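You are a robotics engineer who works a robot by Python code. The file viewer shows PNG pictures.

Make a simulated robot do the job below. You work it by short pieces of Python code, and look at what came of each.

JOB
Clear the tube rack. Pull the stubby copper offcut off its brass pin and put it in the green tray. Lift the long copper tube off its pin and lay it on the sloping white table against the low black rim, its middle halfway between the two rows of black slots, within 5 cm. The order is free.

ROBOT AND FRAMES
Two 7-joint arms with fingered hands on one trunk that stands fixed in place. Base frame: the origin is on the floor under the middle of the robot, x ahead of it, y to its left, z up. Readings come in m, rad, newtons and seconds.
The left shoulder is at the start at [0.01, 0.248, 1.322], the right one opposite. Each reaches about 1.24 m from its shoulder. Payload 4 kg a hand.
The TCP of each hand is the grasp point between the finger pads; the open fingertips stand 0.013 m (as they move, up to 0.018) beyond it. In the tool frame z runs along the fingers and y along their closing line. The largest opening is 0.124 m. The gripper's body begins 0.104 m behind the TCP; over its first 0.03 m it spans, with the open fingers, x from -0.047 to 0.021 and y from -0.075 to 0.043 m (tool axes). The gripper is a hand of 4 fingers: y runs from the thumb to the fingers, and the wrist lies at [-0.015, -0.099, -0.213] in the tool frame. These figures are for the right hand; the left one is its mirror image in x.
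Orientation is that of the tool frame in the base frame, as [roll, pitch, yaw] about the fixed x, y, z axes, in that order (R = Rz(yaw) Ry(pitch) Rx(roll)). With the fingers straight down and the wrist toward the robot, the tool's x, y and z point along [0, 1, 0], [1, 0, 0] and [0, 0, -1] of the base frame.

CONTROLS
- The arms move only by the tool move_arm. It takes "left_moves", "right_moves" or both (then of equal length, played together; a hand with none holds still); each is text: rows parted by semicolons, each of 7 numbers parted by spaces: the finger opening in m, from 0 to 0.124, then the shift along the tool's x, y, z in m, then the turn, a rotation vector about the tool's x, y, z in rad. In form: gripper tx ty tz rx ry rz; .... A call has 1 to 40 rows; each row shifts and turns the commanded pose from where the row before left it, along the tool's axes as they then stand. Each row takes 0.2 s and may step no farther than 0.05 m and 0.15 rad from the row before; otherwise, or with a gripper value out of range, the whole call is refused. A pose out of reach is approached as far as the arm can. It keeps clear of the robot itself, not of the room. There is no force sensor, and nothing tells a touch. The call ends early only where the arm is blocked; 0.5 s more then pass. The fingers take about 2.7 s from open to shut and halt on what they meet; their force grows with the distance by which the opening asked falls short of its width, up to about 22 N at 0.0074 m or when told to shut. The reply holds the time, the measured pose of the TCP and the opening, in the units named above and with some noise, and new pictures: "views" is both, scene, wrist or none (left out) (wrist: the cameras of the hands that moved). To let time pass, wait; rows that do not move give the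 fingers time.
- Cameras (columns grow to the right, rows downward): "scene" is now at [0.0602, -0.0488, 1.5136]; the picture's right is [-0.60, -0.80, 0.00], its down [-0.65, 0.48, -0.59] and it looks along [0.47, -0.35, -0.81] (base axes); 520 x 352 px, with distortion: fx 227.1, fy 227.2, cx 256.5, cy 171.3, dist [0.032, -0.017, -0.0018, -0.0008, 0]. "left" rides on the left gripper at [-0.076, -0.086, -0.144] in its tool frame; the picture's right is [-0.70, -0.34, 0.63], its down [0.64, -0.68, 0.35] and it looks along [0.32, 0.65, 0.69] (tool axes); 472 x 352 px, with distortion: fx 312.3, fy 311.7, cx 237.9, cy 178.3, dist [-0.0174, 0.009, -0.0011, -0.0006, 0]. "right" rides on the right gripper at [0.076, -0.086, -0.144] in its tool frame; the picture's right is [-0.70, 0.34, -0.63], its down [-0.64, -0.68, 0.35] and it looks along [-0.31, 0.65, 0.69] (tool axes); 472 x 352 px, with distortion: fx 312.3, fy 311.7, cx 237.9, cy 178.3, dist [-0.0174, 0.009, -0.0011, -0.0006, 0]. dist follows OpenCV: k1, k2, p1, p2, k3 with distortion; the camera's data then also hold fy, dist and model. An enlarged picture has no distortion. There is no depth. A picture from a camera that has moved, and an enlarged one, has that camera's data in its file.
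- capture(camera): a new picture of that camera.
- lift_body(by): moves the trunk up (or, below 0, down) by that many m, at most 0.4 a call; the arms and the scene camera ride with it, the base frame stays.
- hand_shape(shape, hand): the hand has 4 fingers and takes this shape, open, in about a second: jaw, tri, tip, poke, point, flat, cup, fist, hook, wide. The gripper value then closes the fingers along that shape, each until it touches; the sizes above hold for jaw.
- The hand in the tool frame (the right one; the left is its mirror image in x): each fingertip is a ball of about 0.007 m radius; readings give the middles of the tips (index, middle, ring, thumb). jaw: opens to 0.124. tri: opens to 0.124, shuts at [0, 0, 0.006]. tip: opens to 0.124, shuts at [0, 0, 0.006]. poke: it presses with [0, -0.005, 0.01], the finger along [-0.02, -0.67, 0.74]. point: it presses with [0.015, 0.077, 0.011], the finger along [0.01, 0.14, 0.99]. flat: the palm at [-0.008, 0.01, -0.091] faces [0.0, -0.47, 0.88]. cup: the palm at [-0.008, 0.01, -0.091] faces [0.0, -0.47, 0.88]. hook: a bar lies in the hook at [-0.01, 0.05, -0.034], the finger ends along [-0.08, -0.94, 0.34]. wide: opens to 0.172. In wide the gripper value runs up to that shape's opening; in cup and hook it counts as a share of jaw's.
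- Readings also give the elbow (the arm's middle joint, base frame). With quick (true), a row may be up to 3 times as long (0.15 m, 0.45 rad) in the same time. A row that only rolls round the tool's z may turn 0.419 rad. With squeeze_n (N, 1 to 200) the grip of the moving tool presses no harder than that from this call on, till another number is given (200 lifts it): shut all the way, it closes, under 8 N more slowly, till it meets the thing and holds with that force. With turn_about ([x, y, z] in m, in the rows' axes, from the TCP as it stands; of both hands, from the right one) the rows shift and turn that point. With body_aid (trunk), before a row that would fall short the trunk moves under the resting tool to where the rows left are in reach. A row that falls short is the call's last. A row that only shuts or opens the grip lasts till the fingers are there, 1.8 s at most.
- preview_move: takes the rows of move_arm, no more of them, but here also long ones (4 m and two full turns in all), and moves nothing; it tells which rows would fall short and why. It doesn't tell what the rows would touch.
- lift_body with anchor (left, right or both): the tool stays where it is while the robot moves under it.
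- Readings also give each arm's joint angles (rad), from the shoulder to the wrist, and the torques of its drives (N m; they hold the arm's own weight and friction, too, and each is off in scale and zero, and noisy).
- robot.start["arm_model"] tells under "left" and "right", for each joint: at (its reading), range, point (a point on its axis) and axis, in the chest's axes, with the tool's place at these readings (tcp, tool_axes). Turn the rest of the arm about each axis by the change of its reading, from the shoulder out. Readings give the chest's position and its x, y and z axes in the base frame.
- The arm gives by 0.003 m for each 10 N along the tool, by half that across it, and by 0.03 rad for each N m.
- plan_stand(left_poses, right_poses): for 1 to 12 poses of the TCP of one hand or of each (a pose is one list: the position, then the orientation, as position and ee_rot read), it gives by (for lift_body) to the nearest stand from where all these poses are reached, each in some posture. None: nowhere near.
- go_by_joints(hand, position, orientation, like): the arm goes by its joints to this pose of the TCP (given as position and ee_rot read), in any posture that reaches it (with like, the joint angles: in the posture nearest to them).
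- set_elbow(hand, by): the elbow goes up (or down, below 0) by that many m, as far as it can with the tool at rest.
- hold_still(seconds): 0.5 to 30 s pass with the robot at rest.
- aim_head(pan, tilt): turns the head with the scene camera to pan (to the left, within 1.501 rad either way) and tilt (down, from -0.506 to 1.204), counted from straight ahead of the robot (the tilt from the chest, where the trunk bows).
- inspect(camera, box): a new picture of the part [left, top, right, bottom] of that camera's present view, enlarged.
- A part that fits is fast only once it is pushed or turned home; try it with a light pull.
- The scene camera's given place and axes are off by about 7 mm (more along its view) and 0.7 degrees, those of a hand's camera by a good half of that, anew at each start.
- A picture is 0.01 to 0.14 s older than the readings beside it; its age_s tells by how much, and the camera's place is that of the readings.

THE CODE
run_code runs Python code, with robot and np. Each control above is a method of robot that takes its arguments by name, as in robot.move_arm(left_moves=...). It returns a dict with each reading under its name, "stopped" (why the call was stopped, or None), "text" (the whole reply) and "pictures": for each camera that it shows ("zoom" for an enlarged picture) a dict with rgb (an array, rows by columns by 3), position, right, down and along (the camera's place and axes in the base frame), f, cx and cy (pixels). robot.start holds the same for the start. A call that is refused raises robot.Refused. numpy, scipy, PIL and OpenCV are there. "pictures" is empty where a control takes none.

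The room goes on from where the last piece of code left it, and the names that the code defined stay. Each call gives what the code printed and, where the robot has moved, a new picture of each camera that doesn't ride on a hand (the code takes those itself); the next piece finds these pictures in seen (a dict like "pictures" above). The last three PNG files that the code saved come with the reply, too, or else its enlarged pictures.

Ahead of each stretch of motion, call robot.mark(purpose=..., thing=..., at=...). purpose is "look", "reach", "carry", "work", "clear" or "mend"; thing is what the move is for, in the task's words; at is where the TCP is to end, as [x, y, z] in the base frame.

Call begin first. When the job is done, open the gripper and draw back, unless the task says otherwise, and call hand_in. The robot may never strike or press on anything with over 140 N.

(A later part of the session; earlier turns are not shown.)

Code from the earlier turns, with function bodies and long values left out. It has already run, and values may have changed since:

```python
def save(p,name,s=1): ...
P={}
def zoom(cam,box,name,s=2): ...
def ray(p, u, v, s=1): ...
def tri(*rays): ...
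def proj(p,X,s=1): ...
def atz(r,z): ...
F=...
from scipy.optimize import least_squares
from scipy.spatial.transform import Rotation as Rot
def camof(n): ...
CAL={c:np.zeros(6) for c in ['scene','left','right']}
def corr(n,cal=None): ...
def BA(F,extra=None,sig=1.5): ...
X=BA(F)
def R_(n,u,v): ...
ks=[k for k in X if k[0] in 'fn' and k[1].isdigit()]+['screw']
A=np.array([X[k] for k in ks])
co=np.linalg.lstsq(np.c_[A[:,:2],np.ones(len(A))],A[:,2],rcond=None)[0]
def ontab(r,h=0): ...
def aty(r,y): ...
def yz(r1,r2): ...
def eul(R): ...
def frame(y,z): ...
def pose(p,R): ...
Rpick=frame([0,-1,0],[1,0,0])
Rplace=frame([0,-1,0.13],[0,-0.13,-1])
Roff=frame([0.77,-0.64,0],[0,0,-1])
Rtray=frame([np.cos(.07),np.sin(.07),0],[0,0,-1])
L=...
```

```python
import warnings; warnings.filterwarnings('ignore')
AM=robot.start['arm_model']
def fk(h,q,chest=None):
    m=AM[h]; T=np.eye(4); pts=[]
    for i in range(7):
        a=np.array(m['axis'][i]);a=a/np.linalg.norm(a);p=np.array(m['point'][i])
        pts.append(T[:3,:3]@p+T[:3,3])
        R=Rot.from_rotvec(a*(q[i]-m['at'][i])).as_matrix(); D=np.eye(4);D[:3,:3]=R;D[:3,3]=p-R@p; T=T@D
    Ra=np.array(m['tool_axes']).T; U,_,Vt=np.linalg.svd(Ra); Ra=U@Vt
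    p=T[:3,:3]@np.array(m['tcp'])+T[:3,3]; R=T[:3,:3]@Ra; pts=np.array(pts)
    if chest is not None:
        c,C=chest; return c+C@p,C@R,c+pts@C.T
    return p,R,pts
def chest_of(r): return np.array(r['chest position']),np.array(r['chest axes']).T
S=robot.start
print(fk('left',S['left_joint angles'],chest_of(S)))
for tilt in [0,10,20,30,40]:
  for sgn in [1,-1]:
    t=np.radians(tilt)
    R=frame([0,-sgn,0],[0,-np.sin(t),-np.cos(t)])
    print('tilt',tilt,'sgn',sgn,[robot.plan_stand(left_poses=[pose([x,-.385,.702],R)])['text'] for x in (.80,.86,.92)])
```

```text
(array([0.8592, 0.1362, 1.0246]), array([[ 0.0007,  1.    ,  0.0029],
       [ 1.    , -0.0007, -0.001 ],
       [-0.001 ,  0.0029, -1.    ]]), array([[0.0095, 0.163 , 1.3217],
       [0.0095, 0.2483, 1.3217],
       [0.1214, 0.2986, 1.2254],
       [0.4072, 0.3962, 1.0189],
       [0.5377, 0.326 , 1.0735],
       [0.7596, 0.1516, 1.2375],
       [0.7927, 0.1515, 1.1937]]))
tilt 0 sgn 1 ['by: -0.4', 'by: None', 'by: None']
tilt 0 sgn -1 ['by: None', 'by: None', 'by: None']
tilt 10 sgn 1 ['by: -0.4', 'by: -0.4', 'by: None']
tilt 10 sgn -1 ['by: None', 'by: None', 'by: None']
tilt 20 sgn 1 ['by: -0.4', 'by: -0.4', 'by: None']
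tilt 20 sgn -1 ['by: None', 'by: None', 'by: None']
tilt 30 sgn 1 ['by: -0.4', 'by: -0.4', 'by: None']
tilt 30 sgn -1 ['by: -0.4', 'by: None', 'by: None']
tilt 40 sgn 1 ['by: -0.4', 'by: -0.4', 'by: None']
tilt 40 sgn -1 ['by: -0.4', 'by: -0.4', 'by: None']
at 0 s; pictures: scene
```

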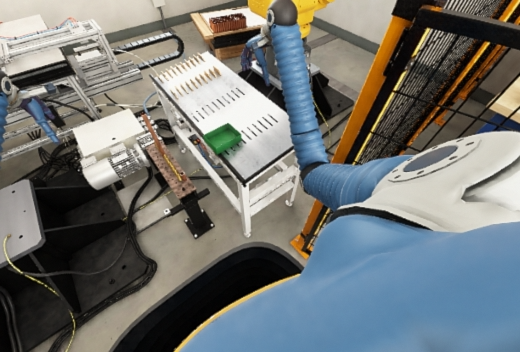

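```python
def maxx(fn,lo,hi,n=7):
    last=None
    for _ in range(n):
        m=(lo+hi)/2; t=fn(m)
        if 'None' in t: hi=m
        else: lo=m; last=t
    return round(lo,3),last
for tilt in [7,15,22]:
  for pit in [0,8,15]:
    t=np.radians(tilt)
    R=Rot.from_rotvec([0,-np.radians(pit),0]).as_matrix()@frame([0,-1,0],[0,-np.sin(t),-np.cos(t)])
    print(tilt,pit,maxx(lambda x:robot.plan_stand(left_poses=[pose([x,-.385,.702],R)])['text'],.75,1.05))
for z in [.3,.5,.7,.9,1.1,1.3]:
    print(z,maxx(lambda x:robot.plan_stand(left_poses=[pose([x,.25,z],frame([0,0,1],[.79,0,-.61]))])['text'],.9,1.5))
```

```text
7 0 (0.874, 'by: -0.4')
7 8 (0.902, 'by: -0.4')
7 15 (0.926, 'by: -0.4')
15 0 (0.891, 'by: -0.4')
15 8 (0.916, 'by: -0.4')
15 15 (0.938, 'by: -0.4')
22 0 (0.902, 'by: -0.4')
22 8 (0.923, 'by: -0.4')
22 15 (0.945, 'by: -0.4')
0.3 (1.097, 'by: -0.4')
0.5 (1.2, 'by: -0.4')
0.7 (1.252, 'by: -0.4')
0.9 (1.261, 'by: -0.4')
1.1 (1.228, 'by: -0.4')
1.3 (1.191, 'by: 0.0')
at 0 s; pictures: scene
```

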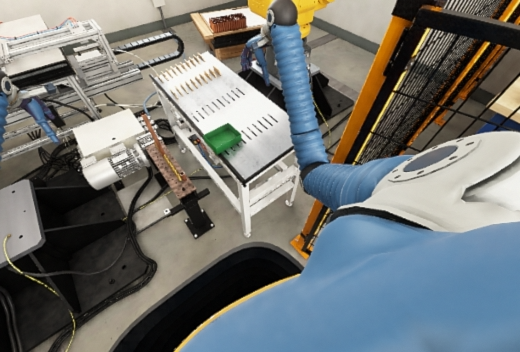

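```python
zoom('scene',[270,0,520,270],'s0fence')
zoom('scene',[0,60,130,300],'s0left')
zoom('scene',[225,0,325,100],'s0rhand')
```

```text
at 0 s; pictures: s0fence.png, s0left.png, s0rhand.png
```

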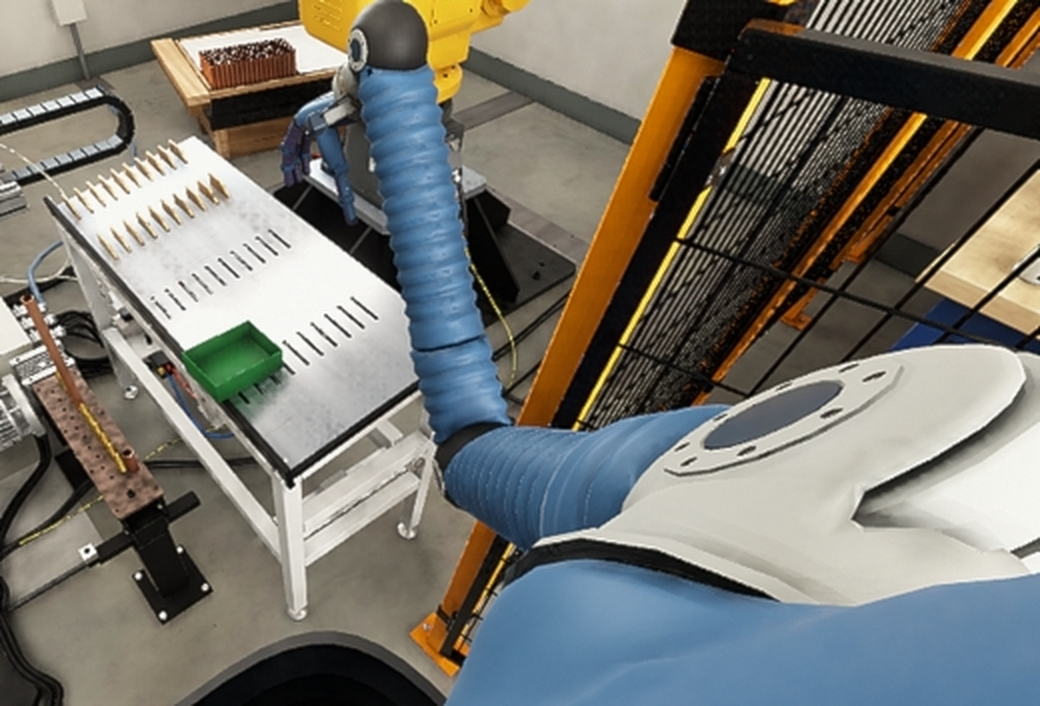

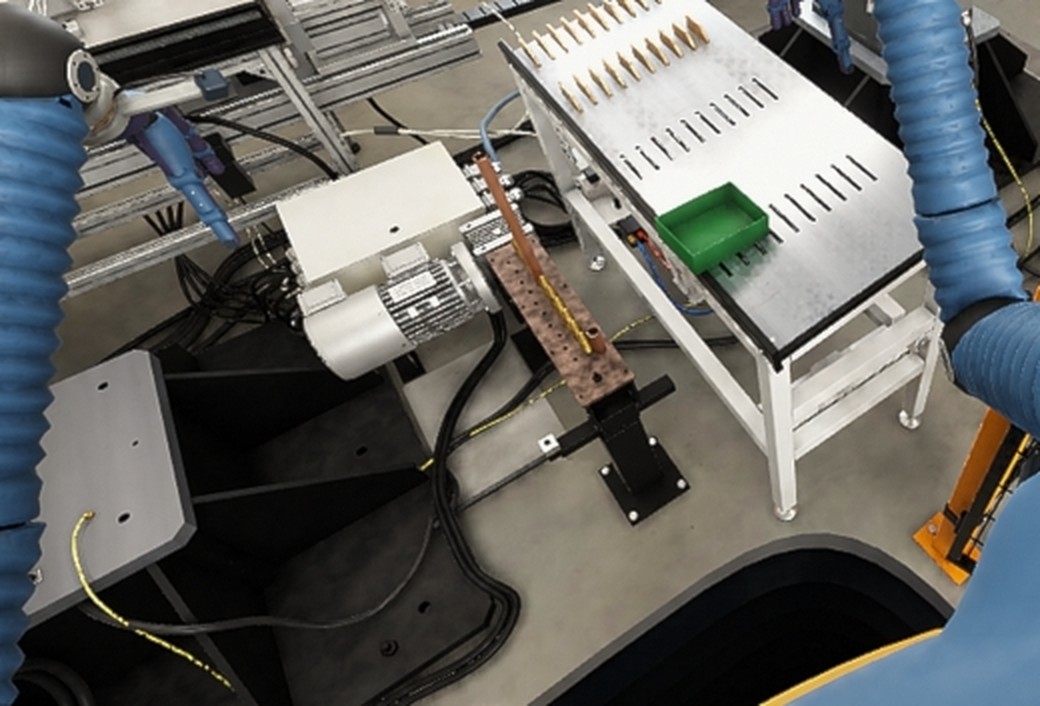

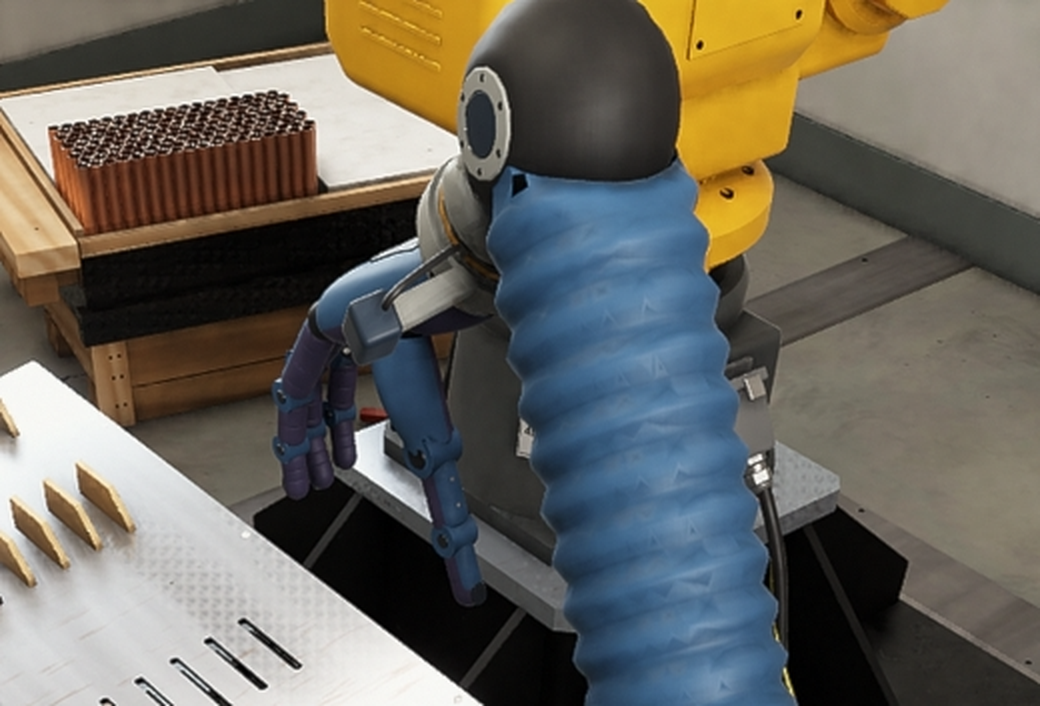

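```python
print('post foot',atz(R_('s0fence',411,635),0),atz(R_('s0fence',452,675),0),atz(R_('s0fence',440,615),0.01),atz(R_('s0fence',446,650),0.05))
print('table feet',atz(R_('s0fence',297,613),0),atz(R_('s0fence',407,531),0))
for nm,(u,v) in {'post left edge':(670,45),'door corner':(748,28),'door bar r':(1039,70),'door edge':(600,335),'door low':(446,655),'post2 foot':(797,322)}.items():
    print(nm,[atz(R_('s0fence',u,v),z) for z in (0,.5,1.0,1.2,1.3,1.4)])
for nm,(u,v) in {'ped corner1':(150,350),'ped corner2':(195,530),'ped3':(30,615)}.items():
    print(nm,[atz(R_('s0left',u,v),z) for z in (.3,.4,.5,.6)])
print('ped hole',tri(R_('s0left',103,385),R_('l0',403,446)),tri(R_('s0left',135,442),R_('l0',444,518)))
print('motor box',tri(R_('s0left',320,295),R_('l0',576,324)), tri(R_('s0left',404,260),R_('l0',668,246)))
print('base front',atz(R_('s0left',800,535),.0),atz(R_('s0left',800,535),.3))
# check of the scene camera on the robot's own fingertips
for h,n in (('right','s0rhand'),('left','s0left')):
    Rr=Rot.from_euler('xyz',S[h+'_ee_rot']).as_matrix()
    for t in S[h+'_fingertips']: print(h,proj(corr(n),np.array(S[h+'_position'])+Rr@t,2))
```

```text
post foot [ 0.3421 -0.5498  0.    ] [ 0.2068 -0.5626  0.    ] [ 0.3334 -0.6421  0.01  ] [ 0.2534 -0.5762  0.05  ]
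table feet [ 0.5671 -0.3513  0.    ] [ 0.5725 -0.7449  0.    ]
post left edge [array([ 2.1537, -4.4316,  0.    ]), array([ 1.4625, -2.9854,  0.5   ]), array([ 0.7713, -1.5392,  1.    ]), array([ 0.4948, -0.9607,  1.2   ]), array([ 0.3565, -0.6715,  1.3   ]), array([ 0.2183, -0.3823,  1.4   ])]
door corner [array([ 2.0033, -5.0921,  0.    ]), array([ 1.3617, -3.4279,  0.5   ]), array([ 0.7202, -1.7637,  1.    ]), array([ 0.4635, -1.098 ,  1.2   ]), array([ 0.3352, -0.7652,  1.3   ]), array([ 0.2069, -0.4324,  1.4   ])]
door bar r [array([ 0.592 , -5.8449,  0.    ]), array([ 0.4163, -3.9323,  0.5   ]), array([ 0.2405, -2.0196,  1.    ]), array([ 0.1702, -1.2545,  1.2   ]), array([ 0.135, -0.872,  1.3  ]), array([ 0.0998, -0.4895,  1.4   ])]
door edge [array([ 0.747 , -1.8599,  0.    ]), array([ 0.5201, -1.2625,  0.5   ]), array([ 0.2931, -0.6651,  1.    ]), array([ 0.2024, -0.4261,  1.2   ]), array([ 0.157 , -0.3067,  1.3   ]), array([ 0.1116, -0.1872,  1.4   ])]
door low [array([ 0.251 , -0.5853,  0.    ]), array([ 0.1878, -0.4086,  0.5   ]), array([ 0.1245, -0.2319,  1.    ]), array([ 0.0993, -0.1612,  1.2   ]), array([ 0.0866, -0.1259,  1.3   ]), array([ 0.074 , -0.0905,  1.4   ])]
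post2 foot [array([ 0.3422, -2.5051,  0.    ]), array([ 0.2489, -1.6948,  0.5   ]), array([ 0.1556, -0.8844,  1.    ]), array([ 0.1182, -0.5603,  1.2   ]), array([ 0.0996, -0.3982,  1.3   ]), array([ 0.0809, -0.2361,  1.4   ])]
ped corner1 [array([1.6099, 0.5978, 0.3   ]), array([1.4823, 0.5444, 0.4   ]), array([1.3547, 0.4911, 0.5   ]), array([1.227 , 0.4378, 0.6   ])]
ped corner2 [array([1.0976, 0.5877, 0.3   ]), array([1.0122, 0.5353, 0.4   ]), array([0.9267, 0.4828, 0.5   ]), array([0.8413, 0.4303, 0.6   ])]
ped3 [array([1.1023, 0.8367, 0.3   ]), array([1.0165, 0.7637, 0.4   ]), array([0.9306, 0.6907, 0.5   ]), array([0.8448, 0.6178, 0.6   ])]
ped hole (array([1.4915, 0.6522, 0.3607]), [4.922363016118051e-05, 4.922363016120895e-05]) (array([1.3034, 0.6161, 0.3632]), [0.00013918353489022453, 0.00013918353488993708])
motor box (array([1.3593, 0.2198, 0.454 ]), [0.0020981477189081616, 0.00209814771890826]) (array([1.3526, 0.0528, 0.4555]), [0.003058561082237019, 0.0030585610822370067])
base front [ 0.5048 -0.3476  0.    ] [ 0.4166 -0.2886  0.3   ]
right [287.6845 493.262 ]
right [312.3624 484.2334]
right [337.7347 463.1295]
right [460.869  597.1796]
left [212.4977 171.1873]
left [195.4333 176.2173]
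left [174.5172 178.7568]
left [225.8325 242.093 ]
at 0 s; pictures: none, as the robot has not moved
```

```python
from scipy.spatial.transform import Slerp, RotationSpline
from scipy.interpolate import PchipInterpolator
ST={'r':robot.start}
def cur(h='right'):
    r=ST['r']; return np.array(r[h+'_position']),Rot.from_euler('xyz',r[h+'_ee_rot']).as_matrix()
def path(wps,start=None,step=.04,rstep=.125,ease=(True,True),g0=None):
    """wps: list of (p,R,g). smooth path through them, as poses"""
    p0,R0=start or cur()
    g0=wps[0][2] if g0 is None else g0
    ps=np.array([p0]+[w[0] for w in wps],float); Rs=Rot.from_matrix([R0]+[w[1] for w in wps]); gs=[g0]+[w[2] for w in wps]
    d=[max(np.linalg.norm(ps[i+1]-ps[i])/step,(Rs[i].inv()*Rs[i+1]).magnitude()/rstep,1e-3) for i in range(len(wps))]
    s=np.r_[0,np.cumsum(d)]
    fp=PchipInterpolator(s,ps); fr=Slerp(s,Rs)
    u=np.linspace(0,s[-1],600); pp=fp(u); rr=fr(u)
    c=np.maximum(np.linalg.norm(np.diff(pp,axis=0),axis=1)/step,(rr[:-1].inv()*rr[1:]).magnitude()/rstep)+1e-9
    c=np.r_[0,np.cumsum(c)]; T=c[-1]
    a=[.45,.8] if ease[0] else []; b=[.75,.45,.22] if ease[1] else []
    n=max(0,int(np.ceil(T-sum(a)-sum(b)))); w=np.array(a+[1]*n+b); w=np.cumsum(w)/w.sum()*T
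    uu=np.clip(np.interp(w,c,u),0,s[-1])
    return [(fp(x),fr(x).as_matrix(),float(np.interp(x,s,gs))) for x in uu]
def rows(poses,start=None):
    p,R=start or cur(); out=[]
    for q,Q,g in poses:
        t=R.T@(q-p); r=Rot.from_matrix(R.T@Q).as_rotvec()
        out.append(' '.join('%.5f'%v for v in [g,*t,*r])); p,R=q,Q
    return '; '.join(out)
def show(r):
    ST['r']=r
    print('t',r['t'],'stopped',r['stopped'])
    for k in ['right_position','right_ee_rot','right_gripper_width','right_joint angles','right_joint torques','right_elbow','chest position']: print(' ',k,r.get(k))
def go(poses,**kw):
    r=robot.move_arm(right_moves=rows(poses),**kw); show(r)
    p,R=cur(); print('  err',p-poses[-1][0],Rot.from_matrix(R@poses[-1][1].T).as_rotvec()); return r
def Rz(a): return Rot.from_euler('z',a,degrees=True).as_matrix()
def Rx(a): return Rot.from_euler('x',a,degrees=True).as_matrix()
def Ry(a): return Rot.from_euler('y',a,degrees=True).as_matrix()
Rdown=frame([1,0,0],[0,0,-1])
def iks(h,p,R,chest,n=60,seed=0):
    m=AM[h]; lo,hi=np.array(m['range']).T; rng=np.random.default_rng(seed); out=[]
    for i in range(n):
        q0=np.clip(np.array(m['at'])+rng.normal(0,.7,7),lo+.01,hi-.01)
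        def f(q):
            a,B,_=fk(h,q,chest); return np.r_[a-p,.3*Rot.from_matrix(B@R.T).as_rotvec()]
        s=least_squares(f,q0,bounds=(lo,hi),max_nfev=40)
        if s.cost<1e-7: out.append((s.x,fk(h,s.x,chest)[2]))
    return out
Rtray=Rz(3.5)@Rdown
pre=np.array([.787,-.395,.80])
pl=path([(pre+[-.005,-.01,.05],Rtray,.124),(pre,Rtray,.124)])
print(len(pl),robot.preview_move(right_moves=rows(pl))['text'])
for q,pts in sorted(iks('right',np.array([.787,-.395,.732]),Rtray,chest_of(S),12),key=lambda a:a[1][3][1]): print(q.round(2),pts[3],pts[5])
```

```text
10 every row is in reach
right fingertips at the last pose, as now bent (base frame): [[0.856, -0.381, 0.799], [0.857, -0.398, 0.799], [0.859, -0.415, 0.804], [0.719, -0.398, 0.802]]
[ 0.74  0.86 -1.07  1.46  0.7  -0.8   0.65] [ 0.2696 -0.6195  1.0649] [ 0.6889 -0.416   0.9451]
[ 0.52  0.72 -0.67  1.46  0.61 -0.93  0.42] [ 0.2365 -0.5752  0.9855] [ 0.6889 -0.416   0.9451]
[ 0.37  0.45 -0.22  1.46  0.45 -1.1   0.1 ] [ 0.2131 -0.4689  0.8958] [ 0.6889 -0.416   0.9451]
[ 0.37  0.44 -0.2   1.46  0.44 -1.1   0.08] [ 0.2129 -0.462   0.8922] [ 0.6891 -0.416   0.945 ]
[ 0.35  0.35 -0.08  1.46  0.38 -1.14 -0.02] [ 0.2129 -0.4212  0.8742] [ 0.6889 -0.416   0.9451]
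[ 0.36  0.12  0.19  1.46  0.22 -1.22 -0.27] [ 0.2268 -0.3178  0.8531] [ 0.6889 -0.4159  0.9451]
at 0 s; pictures: scene
```

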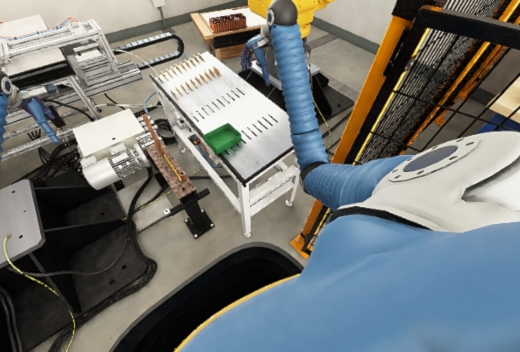

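```python
robot.mark(purpose='reach',thing='green tray',at=[.787,-.395,.732])
r=go(pl,views='both')
P['r1']=r['pictures']['right'];P['s1']=r['pictures']['scene']
save(P['r1'],'r1.png',2)
zoom('scene',[180,90,270,170],'s1tray')
```

```text
t 3.1 stopped None
  right_position [0.7879, -0.3936, 0.8035]
  right_ee_rot [3.141, 0.003, 1.625]
  right_gripper_width 0.1235
  right_joint angles [0.38, 0.241, 0.068, 1.58, 0.288, -1.326, -0.12]
  right_joint torques [29.16, 16.26, 2.79, 20.79, 0.14, 1.04, 0.23]
  right_elbow [0.2327, -0.3733, 0.8628]
  chest position [-0.0224, -0.0002, 1.3222]
  err [0.0009 0.0014 0.0035] [-0.003  -0.0008 -0.0069]
at 3 s; pictures: scene, r1.png, s1tray.png
```

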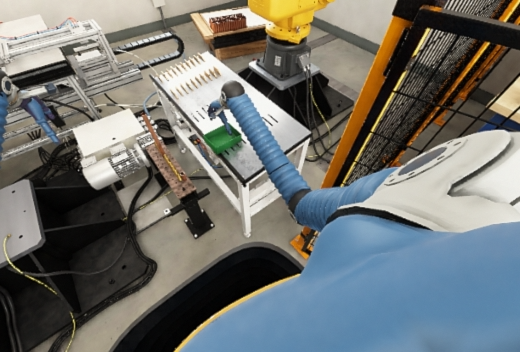

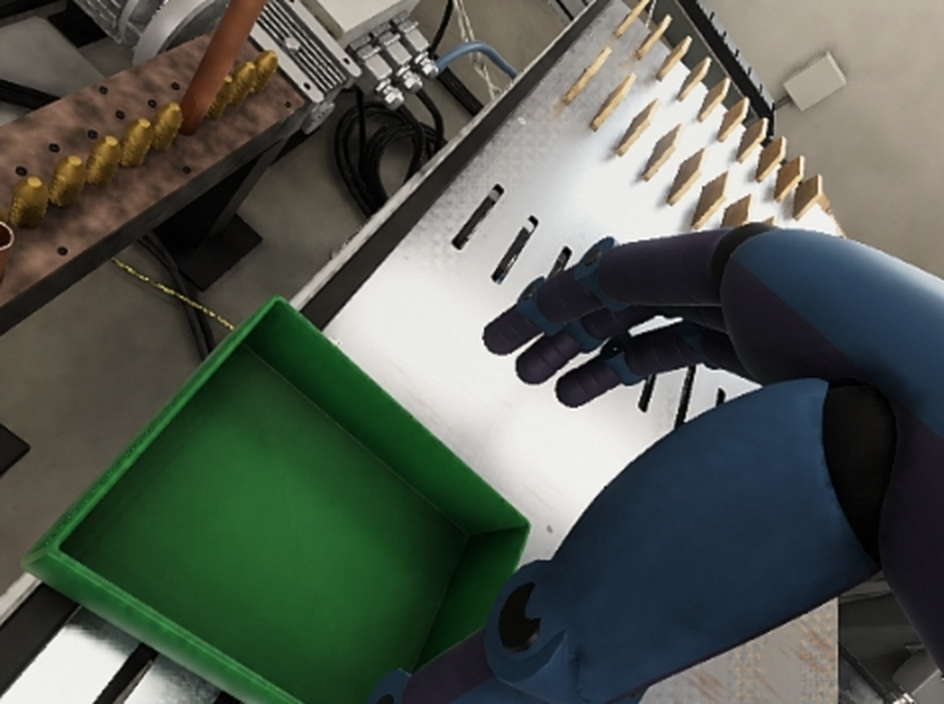

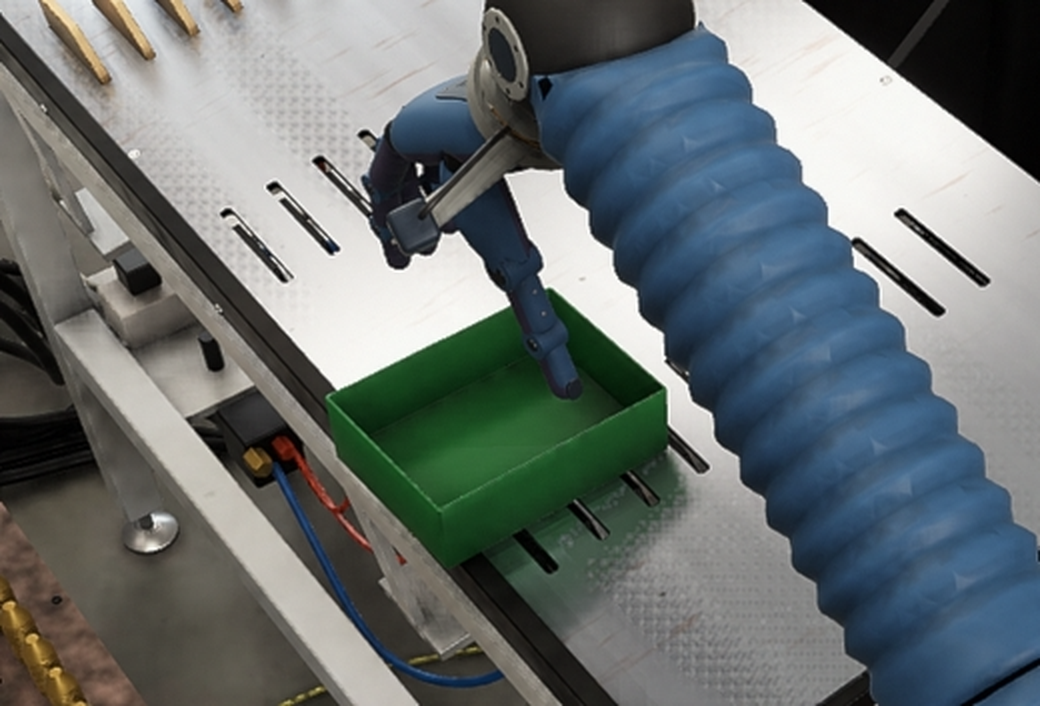

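```python
zoom('right',[0,0,190,145],'r1rack')
zoom('right',[0,130,290,352],'r1tray')
zoom('right',[190,70,330,215],'r1tab')
```

```text
at 3 s; pictures: r1rack.png, r1tray.png, r1tab.png
```

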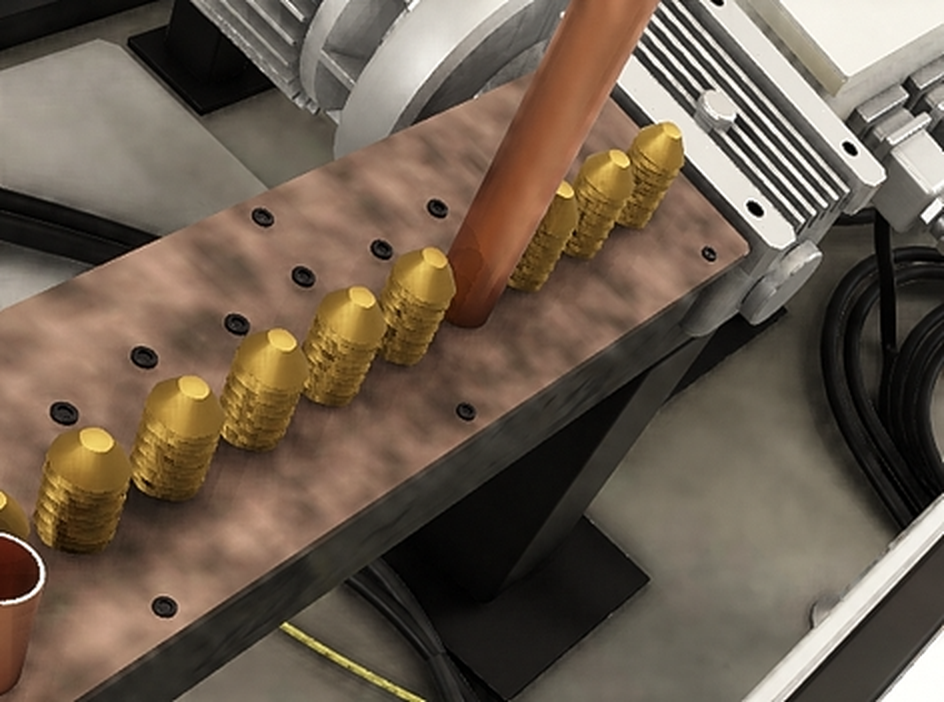

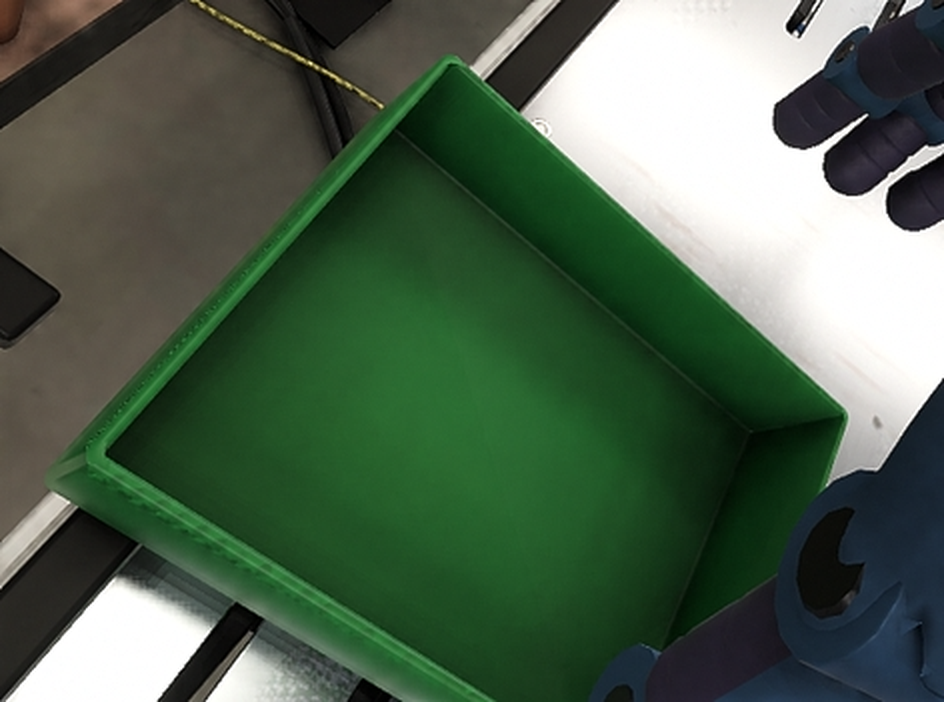

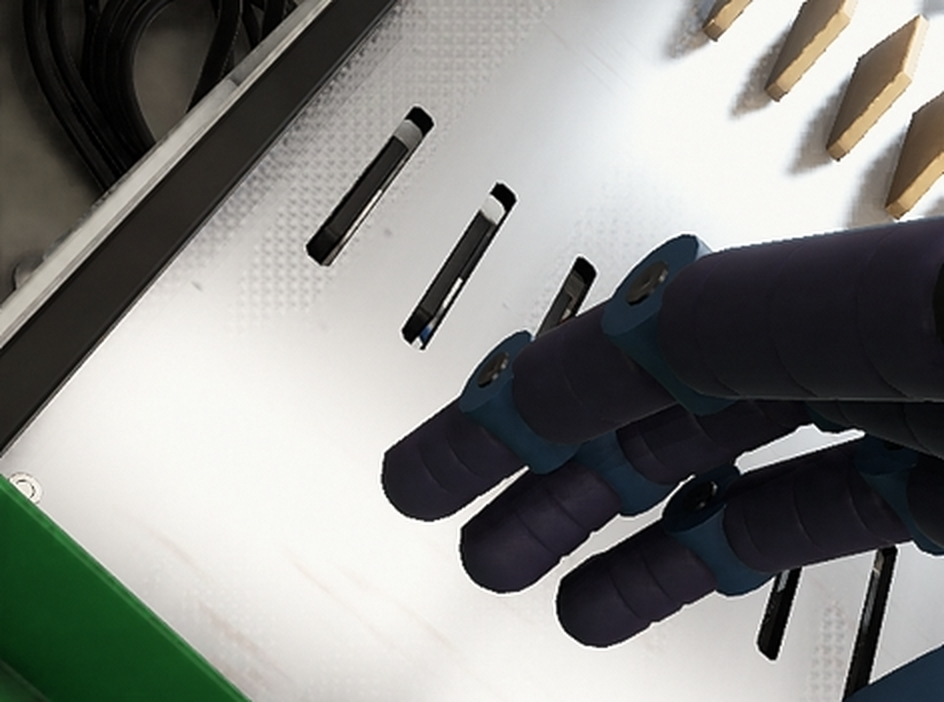

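```python
def add(k,*obs): F.setdefault(k,[]).extend(obs)
add('knob',('r1rack',714,103));add('gC',('r1rack',850,148));add('gD',('r1rack',754,208))
add('pFR',('r1rack',709,254));add('pMR',('r1rack',466,411));add('pML',('r1rack',263,217))
add('h3',('r1rack',437,208));add('h4',('r1rack',381,249));add('h5',('r1rack',303,276))
add('h6',('r1rack',237,324),('s0rack2',423,326));add('h7',('r1rack',144,357),('s0rack2',442,367));add('h8',('r1rack',64,412),('s0rack2',474,402))
add('pin1',('r1rack',673,129));add('pin2',('r1rack',620,157));add('pin5',('r1rack',435,257));add('pin6',('r1rack',362,296))
add('pin7',('r1rack',282,340),('s0rack2',465,276));add('pin8',('r1rack',194,387),('s0rack2',492,315));add('pin9',('r1rack',96,440),('s0rack2',519,354))
F['trayFL']=[('s0tray',215,285),('r0trayA',280,213),('r1tray',452,60)]
F['trayFR']=[('s0tray',567,111),('r0tray',450,354),('r1tray',846,414)]
F['trayNR']=[('s0tray',752,268),('r0trayB',538,397)]
F['trayNL']=[('s0tray',396,463),('r1tray',93,456)]
F['trayFRb']=[('s0tray',573,197),('r0tray',408,384),('r1tray',750,431)]
add('f1f',('r1tab',421,114));add('f1n',('r1tab',319,258));add('f2f',('r1tab',505,190));add('f2n',('r1tab',414,342));add('f3f',('r1tab',585,263))
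add('screw2',('r1tab',24,488),('r0trayA',786,456))
X=BA(F)
p,R=cur()
for t in ST['r']['right_fingertips']: print(proj(corr('r1tab'),p+R@t,2),proj(P['r1tab'],p+R@t,2))
```

```text
knob [ 1.3198 -0.1353  0.449 ] [[-1.4, 0.7], [0.6, 0.1], [-0.9, -0.8], [1.7, 1.1]]
gA [ 1.3732 -0.0929  0.4498] [[-0.5, -0.6], [0.2, 0.3], [-0.1, 0.4]]
gB [ 1.2878 -0.0931  0.4495] [[0.4, -0.0], [-0.0, 0.4], [0.2, -0.3]]
gC [ 1.373  -0.1834  0.4508] [[0.0, 0.1], [-0.0, -0.3], [0.1, 0.2]]
gD [ 1.2876 -0.1827  0.4499] [[-0.1, -0.3], [0.1, 0.1], [-0.3, -0.1]]
pFL [ 1.2481 -0.0966  0.4448] [[0.6, -0.4], [-0.4, 0.2], [-0.2, 0.0]]
pFR [ 1.2467 -0.1879  0.4465] [[0.5, -0.1], [-0.1, -0.1], [0.3, -0.3], [-0.6, 0.1]]
pMR [ 1.088  -0.1877  0.4454] [[0.2, -0.1], [0.3, -0.2], [-0.3, 0.1]]
pML [ 1.0881 -0.0959  0.4452] [[0.4, -0.1], [-0.2, -0.0], [-0.1, -0.1]]
h1 [ 1.2201 -0.1201  0.4462] [[0.4, -0.4], [-0.4, 0.0], [-0.3, 0.1]]
h2 [ 1.1852 -0.1241  0.4457] [[0.2, -0.3], [-0.1, 0.2]]
h3 [ 1.1505 -0.1198  0.4457] [[0.0, 0.0], [0.1, -0.3], [0.5, -0.7], [-0.7, 0.5]]
h4 [ 1.1154 -0.1237  0.4461] [[-0.6, -0.2], [0.2, -0.1], [0.4, 0.6], [-0.4, -0.3]]
h5 [ 1.0805 -0.1199  0.4459] [[-0.5, -0.1], [0.1, -0.4], [0.3, 0.1], [-0.5, 0.2]]
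pin1 [ 1.2263 -0.1542  0.4979] [[0.2, -0.6], [1.2, -0.7], [-1.7, 0.4]]
pin2 [ 1.1923 -0.1539  0.4971] [[0.1, -0.5], [0.8, -0.4], [-1.1, 0.2]]
pin3 [ 1.1569 -0.154   0.4968] [[0.0, 0.1], [0.0, -0.0]]
pin5 [ 1.0868 -0.1546  0.4976] [[0.2, -0.3], [0.5, -0.7], [-0.6, 0.5]]
pin6 [ 1.0528 -0.1542  0.4968] [[0.6, 0.4], [0.3, -0.6], [-0.1, 0.1]]
top [ 1.1193 -0.1524  0.7764] [[0.1, -0.4], [0.0, 0.2]]
trayFL [ 0.8365 -0.3235  0.752 ] [[-1.2, -0.8], [-0.3, 1.3], [0.4, -2.2]]
trayFR [ 0.8446 -0.4694  0.7449] [[0.2, -0.5], [-0.4, 0.9], [-0.1, -0.7]]
trayNR [ 0.739  -0.4755  0.7454] [[0.5, 0.1], [-0.1, -0.2]]
trayFRb [ 0.8433 -0.4664  0.706 ] [[-0.4, 1.1], [-0.5, 0.7], [1.5, -0.4]]
f1f [ 1.0868 -0.3775  0.688 ] [[-1.8, 0.2], [-0.6, 0.7], [0.9, 0.4]]
f1n [ 1.0048 -0.3782  0.6891] [[3.1, -0.3], [0.6, 0.3], [-1.0, -1.6]]
f2f [ 1.085  -0.4111  0.6939] [[-1.4, -0.0], [-0.4, 0.3], [0.5, 0.6]]
f2n [ 1.0052 -0.4122  0.6931] [[2.4, 0.2], [0.3, -0.4], [-0.5, -0.8]]
f3f [ 1.085  -0.4445  0.6985] [[-1.3, 0.6], [-0.1, -0.2], [0.7, 0.8]]
f3n [ 1.007  -0.4457  0.6968] [[1.1, 0.7], [0.2, -1.0]]
f8f [ 1.0812 -0.6121  0.7244] [[-0.6, -0.4], [-0.2, 0.9]]
f8n [ 1.0093 -0.6151  0.7182] [[-0.2, -0.1], [-0.0, 0.2]]
n10f [ 0.793  -0.6847  0.7248] [[-1.2, 0.3], [0.8, 1.2]]
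n10n [ 0.7131 -0.6825  0.7281] [[0.7, -0.2], [-0.5, -0.6]]
n5f [ 0.7917 -0.5131  0.7056] [[-1.6, -0.2], [0.2, 0.8]]
n5n [ 0.7124 -0.513   0.7059] [[0.1, 0.0], [-0.0, -0.1]]
n4n [ 0.712  -0.4792  0.7012] [[2.1, 0.1], [-0.3, -0.9]]
n3n [ 0.7123 -0.4454  0.6957] [[1.1, 0.1], [-0.1, -0.5]]
n2n [ 0.7126 -0.4125  0.6906] [[2.4, 0.3], [-0.2, -1.1]]
screw [ 1.1769 -0.3587  0.6856] [[0.0, 0.0], [0.0, -0.0]]
lock [1.4899 0.0427 0.4289] [[0.5, -0.7], [-0.3, 0.6]]
h6 [ 1.0465 -0.1237  0.4447] [[0.0, -0.0], [0.0, 0.0]]
h7 [ 1.0112 -0.1198  0.4451] [[0.0, -0.0], [0.0, 0.0]]
h8 [ 0.9763 -0.1238  0.4454] [[0.0, -0.0], [0.0, 0.0]]
pin7 [ 1.0185 -0.1541  0.4958] [[0.1, -0.3], [0.4, 0.4]]
pin8 [ 0.9837 -0.154   0.4955] [[-0.0, 0.1], [-0.1, -0.1]]
pin9 [ 0.9485 -0.1541  0.4956] [[0.1, -0.3], [0.4, 0.3]]
trayNL [ 0.7301 -0.3286  0.752 ] [[-3.3, 0.3], [0.5, 1.1]]
screw2 [ 0.8875 -0.3587  0.6851] [[0.1, -0.2], [-0.0, 0.1]]
{'scene': array([-0.0033,  0.0015, -0.0014,  0.0156,  0.0085,  0.0111]), 'left': array([ 0.0006, -0.0009, -0.0005, -0.0006,  0.0014, -0.0031]), 'right': array([ 0.0003,  0.0001,  0.0001, -0.0012, -0.0021, -0.0036])} 28.831325606868184
[388.5442 449.4448] [387.1917 451.5638]
[460.8699 521.6915] [459.6729 523.4929]
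[564.2821 580.7705] [563.187  582.1497]
[ -21.5814 1485.9878] [ -17.9343 1490.121 ]
at 3 s; pictures: none, as the robot has not moved
```

```python
zoom('left',[180,130,260,210],'l1tips')
zoom('scene',[205,100,245,145],'s1tips')
zoom('right',[225,150,305,215],'r1tips')
R1=ST['r']
```

```text
at 3 s; pictures: l1tips.png, s1tips.png, r1tips.png
```

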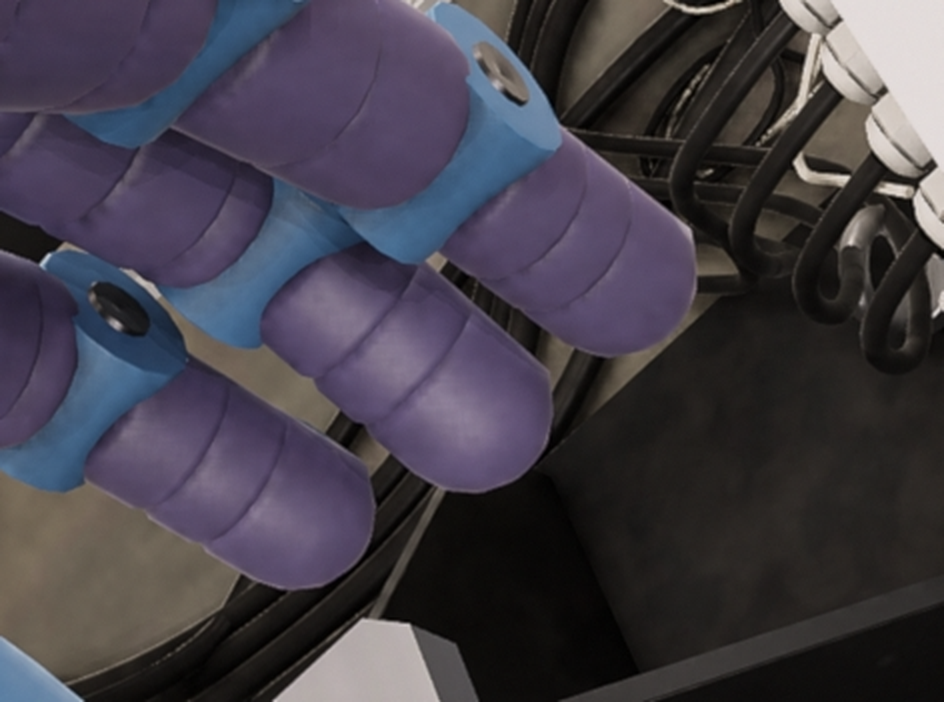

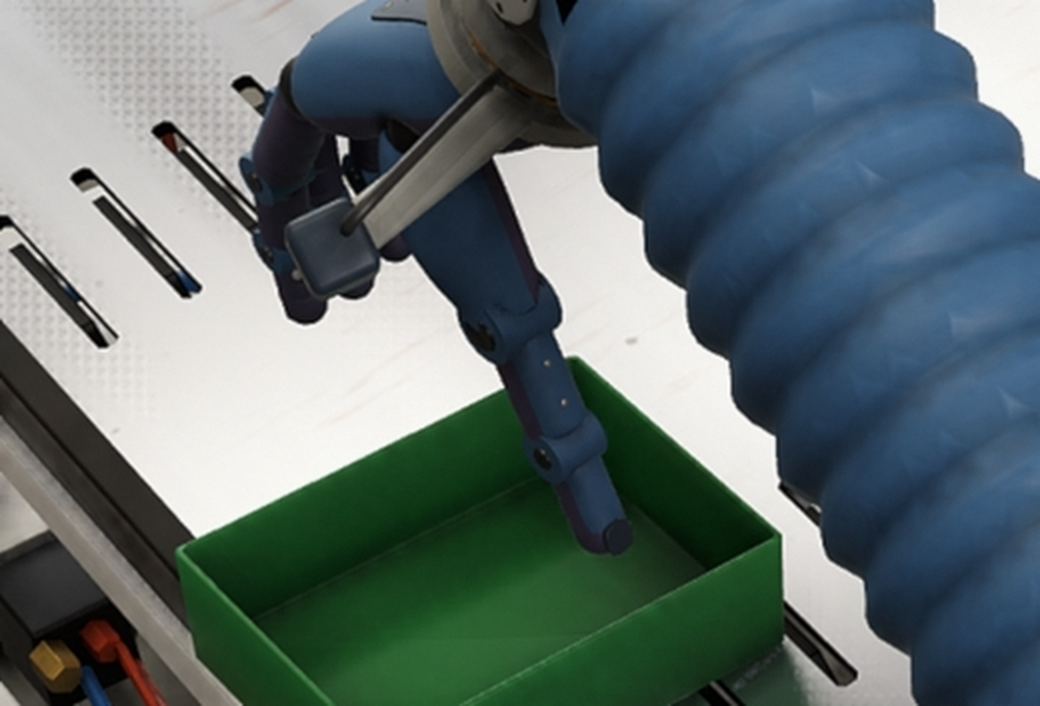

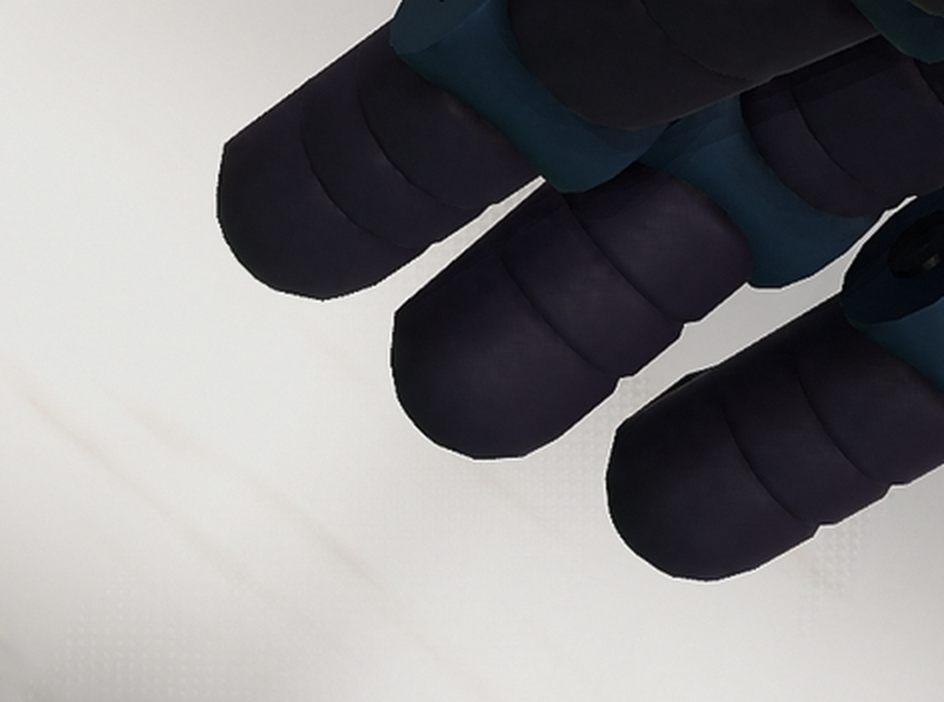

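```python
NOM={'right':np.array([[0.008,0.069,0.005],[-0.009,0.069,0.005],[-0.0255,0.070,0],[0,-0.069,0.001]])}
NOM['left']=NOM['right']*[-1,1,1]
def tipw(r,h,i): return np.array(r[h+'_position'])+Rot.from_euler('xyz',r[h+'_ee_rot']).as_matrix()@NOM[h][i]
ANCH=[('r1tips',tipw(R1,'right',i),uv,12) for i,uv in enumerate([(317,200),(492,360),(707,481)])]
ANCH+=[('l1tips',tipw(R1,'left',i),uv,12) for i,uv in enumerate([(614,275),(470,410),(293,508)])]
ANCH+=[('s1tips',tipw(R1,'right',0),(304,303),4),('s1tips',tipw(R1,'right',3),(603,530),4)]
ANCH+=[('s0rhand',tipw(S,'right',i),uv,3) for i,uv in enumerate([(296,487),(319,478),(344,457),(471,592)])]
ANCH+=[('s0left',tipw(S,'left',3),(229,240),2)]
VP={}
def corr(n,cal=None,vp=None):
    cal=cal or CAL; vp=VP if vp is None else vp
    p=P[n]; c=cal[camof(n)]+vp.get(n[:2],np.zeros(6))
    R=np.array([p['right'],p['down'],p['along']]).T
    U,_,Vt=np.linalg.svd(R); R=U@Vt
    R2=R@Rot.from_rotvec(c[3:]).as_matrix()
    q=dict(p); q['position']=p['position']+R@c[:3]; q['right'],q['down'],q['along']=R2.T
    return q
def BA(F,sig=1.2,verbose=True):
    keys=list(F); cams=['scene','left','right']
    names=sorted({n for k in keys for n,_,_ in F[k]}|{a[0] for a in ANCH}); vps=sorted({n[:2] for n in names}); o=18+6*len(vps)
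    x0=np.concatenate([CAL[c] for c in cams]+[VP.get(v,np.zeros(6)) for v in vps]+[tri(*[ray(corr(n),u,w,2) for n,u,w in F[k]])[0] for k in keys])
    def un(x): return {c:x[6*i:6*i+6] for i,c in enumerate(cams)},{v:x[18+6*i:24+6*i] for i,v in enumerate(vps)},{k:x[o+3*i:o+3+3*i] for i,k in enumerate(keys)}
    def res(x):
        cal,vp,XX=un(x); Q={n:corr(n,cal,vp) for n in names}; r=[]
        for k in keys:
            for n,u,w in F[k]: r+=list((proj(Q[n],XX[k],2)-[u,w])/(sig*(2 if k[0] in 'fnt' else 1)))
        for n,W,uv,s in ANCH: r+=list((proj(Q[n],W,2)-uv)/s)
        r+=list(cal['scene']/np.array([.007,.007,.01,.012,.012,.012]))
        for c in ['left','right']: r+=list(cal[c]/np.array([.004,.004,.006,.007,.007,.007]))
        for v in vps: r+=list(vp[v]/np.array([.0006]*3+[.0015]*3))
        return np.array(r)
    s=least_squares(res,x0,loss='soft_l1',f_scale=2,x_scale=.01)
    cal,vp,XX=un(s.x); CAL.update(cal); VP.update(vp)
    if verbose:
        for k in keys: print(k,XX[k],[np.round(proj(corr(n),XX[k],2)-[u,w],1).tolist() for n,u,w in F[k]])
        for n,W,uv,sg in ANCH: print(n,np.round(proj(corr(n),W,2)-uv,1))
    print(CAL,VP,s.cost)
    return XX
X=BA(F)
```

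```text
knob [ 1.3232 -0.127   0.4434] [[-1.4, 0.8], [0.5, 0.1], [-1.0, -0.6], [2.1, 1.0]]
gA [ 1.3769 -0.0843  0.4441] [[-0.6, -0.6], [0.1, 0.0], [-0.3, 0.6]]
gB [ 1.2909 -0.0848  0.4443] [[0.3, 0.0], [-0.1, 0.1], [0.1, -0.2]]
gC [ 1.3768 -0.1751  0.4447] [[0.0, 0.2], [-0.2, -0.1], [0.3, 0.1]]
gD [ 1.2906 -0.1746  0.4443] [[-0.0, -0.0], [-0.1, 0.3], [0.1, -0.2]]
pFL [ 1.2509 -0.0883  0.4398] [[0.5, -0.4], [-0.4, -0.0], [-0.3, 0.1]]
pFR [ 1.2494 -0.1799  0.4411] [[0.6, -0.1], [-0.1, 0.1], [0.2, -0.2], [-0.2, -0.1]]
pMR [ 1.0898 -0.18    0.4408] [[0.2, 0.1], [0.1, -0.0], [-0.0, -0.1]]
pML [ 1.0897 -0.088   0.4412] [[0.4, 0.1], [-0.1, 0.0], [0.0, -0.1]]
h1 [ 1.2227 -0.112   0.4413] [[0.3, -0.4], [-0.4, -0.1], [-0.4, 0.2]]
h2 [ 1.1875 -0.1161  0.441 ] [[0.1, -0.2], [-0.1, 0.2]]
h3 [ 1.1526 -0.1118  0.4411] [[-0.0, 0.1], [0.0, -0.2], [0.2, -0.5], [-0.3, 0.4]]
h4 [ 1.1173 -0.1158  0.4418] [[-0.6, -0.1], [0.2, -0.0], [0.1, 0.8], [-0.0, -0.5]]
h5 [ 1.0821 -0.1121  0.4418] [[-0.5, 0.0], [0.1, -0.4], [-0.0, 0.3], [-0.1, 0.0]]
pin1 [ 1.2291 -0.1464  0.4929] [[0.3, -0.3], [1.2, -0.6], [-1.4, 0.2]]
pin2 [ 1.1948 -0.1461  0.4923] [[0.2, -0.2], [0.7, -0.3], [-0.8, 0.1]]
pin3 [ 1.1592 -0.1464  0.4923] [[0.1, 0.2], [0.1, -0.1]]
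pin5 [ 1.0885 -0.1471  0.4934] [[0.1, -0.1], [0.2, -0.4], [-0.3, 0.3]]
pin6 [ 1.0544 -0.1468  0.4927] [[0.5, 0.5], [0.0, -0.4], [0.1, -0.0]]
top [ 1.1242 -0.1472  0.7713] [[0.3, -1.2], [0.1, 0.5]]
trayFL [ 0.8376 -0.318   0.749 ] [[-2.0, -1.3], [-0.3, 1.5], [0.3, -1.8]]
trayFR [ 0.8462 -0.464   0.7406] [[-0.4, -0.4], [-0.1, 0.8], [-0.1, -0.2]]
trayNR [ 0.7401 -0.47    0.7418] [[-0.2, -0.0], [0.0, 0.1]]
trayFRb [ 0.8448 -0.4607  0.7017] [[-0.9, 1.2], [-0.2, 0.6], [1.4, -0.0]]
f1f [ 1.0888 -0.3715  0.6833] [[-1.8, 0.1], [-0.7, 0.9], [0.9, 0.4]]
f1n [ 1.0066 -0.3722  0.6847] [[2.9, -0.3], [0.6, 0.3], [-1.1, -1.7]]
f2f [ 1.0872 -0.4052  0.689 ] [[-1.4, -0.1], [-0.4, 0.4], [0.5, 0.6]]
f2n [ 1.007  -0.4063  0.6886] [[2.2, 0.1], [0.3, -0.4], [-0.5, -0.8]]
f3f [ 1.0873 -0.4386  0.6934] [[-1.3, 0.5], [-0.1, -0.1], [0.6, 0.8]]
f3n [ 1.0088 -0.4398  0.692 ] [[1.0, 0.7], [0.2, -0.9]]
f8f [ 1.0846 -0.607   0.7176] [[-0.5, -0.3], [-0.1, 0.7]]
f8n [ 1.0119 -0.6098  0.7121] [[0.0, 0.0], [0.0, -0.0]]
n10f [ 0.7944 -0.679   0.7199] [[-1.1, 0.3], [0.8, 1.1]]
n10n [ 0.7143 -0.6769  0.7236] [[0.7, -0.3], [-0.6, -0.6]]
n5f [ 0.7929 -0.5074  0.7015] [[-1.7, -0.2], [0.2, 1.0]]
n5n [ 0.7135 -0.5075  0.7021] [[-0.1, -0.0], [0.0, 0.1]]
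n4n [ 0.7132 -0.4735  0.6976] [[1.7, 0.1], [-0.2, -0.8]]
n3n [ 0.7133 -0.4398  0.6923] [[0.6, 0.1], [-0.1, -0.3]]
n2n [ 0.7137 -0.4068  0.6873] [[1.8, 0.3], [-0.2, -0.9]]
screw [ 1.1795 -0.3525  0.6805] [[-0.1, -0.1], [-0.1, 0.1]]
lock [1.4931 0.0525 0.4238] [[0.2, -0.3], [-0.1, 0.3]]
h6 [ 1.0477 -0.116   0.4409] [[0.0, -0.1], [0.1, 0.1]]
h7 [ 1.0123 -0.1122  0.4415] [[0.0, -0.1], [0.1, 0.1]]
h8 [ 0.9772 -0.1162  0.442 ] [[0.0, -0.1], [0.1, 0.1]]
pin7 [ 1.0197 -0.1468  0.4921] [[0.1, -0.3], [0.4, 0.4]]
pin8 [ 0.9847 -0.1468  0.492 ] [[-0.0, 0.1], [-0.1, -0.1]]
pin9 [ 0.9495 -0.147   0.4923] [[0.1, -0.2], [0.4, 0.3]]
trayNL [ 0.7316 -0.3233  0.7485] [[-4.7, 0.5], [0.7, 1.7]]
screw2 [ 0.8887 -0.3528  0.6815] [[0.0, -0.0], [-0.0, 0.0]]
r1tips [ 0.1 -5.3]
r1tips [-4.7 -1.9]
r1tips [-5.5 -3.9]
l1tips [-3.1  0.1]
l1tips [-1.  -0.1]
l1tips [-0.6 -0.5]
s1tips [2.1 0.9]
s1tips [-2.4 -1.1]
s0rhand [1.5 0.3]
s0rhand [ 3.8 -1. ]
s0rhand [1.8 0.7]
s0rhand [-1.2 -1.4]
s0left [0.9 0.1]
{'scene': array([-0.0029,  0.0001, -0.0002,  0.0106,  0.0036,  0.0112]), 'left': array([-0.004 ,  0.0002,  0.0015, -0.0063, -0.0006, -0.0014]), 'right': array([-0.0038, -0.0026,  0.0024, -0.0001, -0.0065, -0.0014])} {'l0': array([ 0.0001,  0.    ,  0.    , -0.0003,  0.0002, -0.0001]), 'l1': array([-0.0001, -0.    , -0.    ,  0.    , -0.0002, -0.    ]), 'r0': array([ 0.0001,  0.0005,  0.0001, -0.    ,  0.0005,  0.0002]), 'r1': array([-0.0001, -0.0005, -0.0001,  0.    , -0.0007, -0.0003]), 's0': array([ 0.    ,  0.    , -0.    ,  0.0001,  0.0001,  0.0001]), 's1': array([-0.    , -0.    ,  0.    ,  0.0001, -0.0001,  0.    ])} 21.594586085428418
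at 3 s; pictures: none, as the robot has not moved
```

```python
ks=[k for k in X if k[0] in 'fn' and k[1].isdigit()]+['screw','screw2']
A=np.array([X[k] for k in ks]); co=np.linalg.lstsq(np.c_[A[:,:2],np.ones(len(A))],A[:,2],rcond=None)[0]; print(co)
TRAY0=np.mean([X['tray'+k] for k in ('FL','FR','NR','NL')],0); print(TRAY0)
Rtray=Rz(3.3)@Rdown
ptray=np.array([.789,-.390,.730])
pl=path([(ptray+[0,0,.035],Rtray,.124),(ptray,Rtray,.124)],step=.025)
pl+=[(ptray,Rtray,0.0)]
r=go(pl,squeeze_n=12,views='both')
print(r['right_fingertips'])
P['r2']=r['pictures']['right'];save(P['r2'],'r2.png',2)
zoom('scene',[195,110,255,165],'s2tray')
```

```text
[ 0.0011 -0.1272  0.6356]
[ 0.7889 -0.3938  0.745 ]
t 5.8 stopped None
  right_position [0.789, -0.389, 0.7314]
  right_ee_rot [3.137, -0.004, 1.635]
  right_gripper_width 0.11
  right_joint angles [0.344, 0.227, 0.059, 1.48, 0.298, -1.189, -0.15]
  right_joint torques [28.53, 16.71, 3.16, 21.57, 0.22, 1.08, 0.32]
  right_elbow [0.216, -0.3666, 0.8563]
  chest position [-0.0225, -0.0001, 1.3222]
  err [0.     0.001  0.0014] [ 0.0043 -0.0043  0.0066]
[[0.0082, 0.0607, 0.0048], [-0.0088, 0.0612, 0.0048], [-0.0263, 0.06, -0.0002], [0.0003, -0.0651, 0.0029]]
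at 6 s; pictures: scene, r2.png, s2tray.png
```

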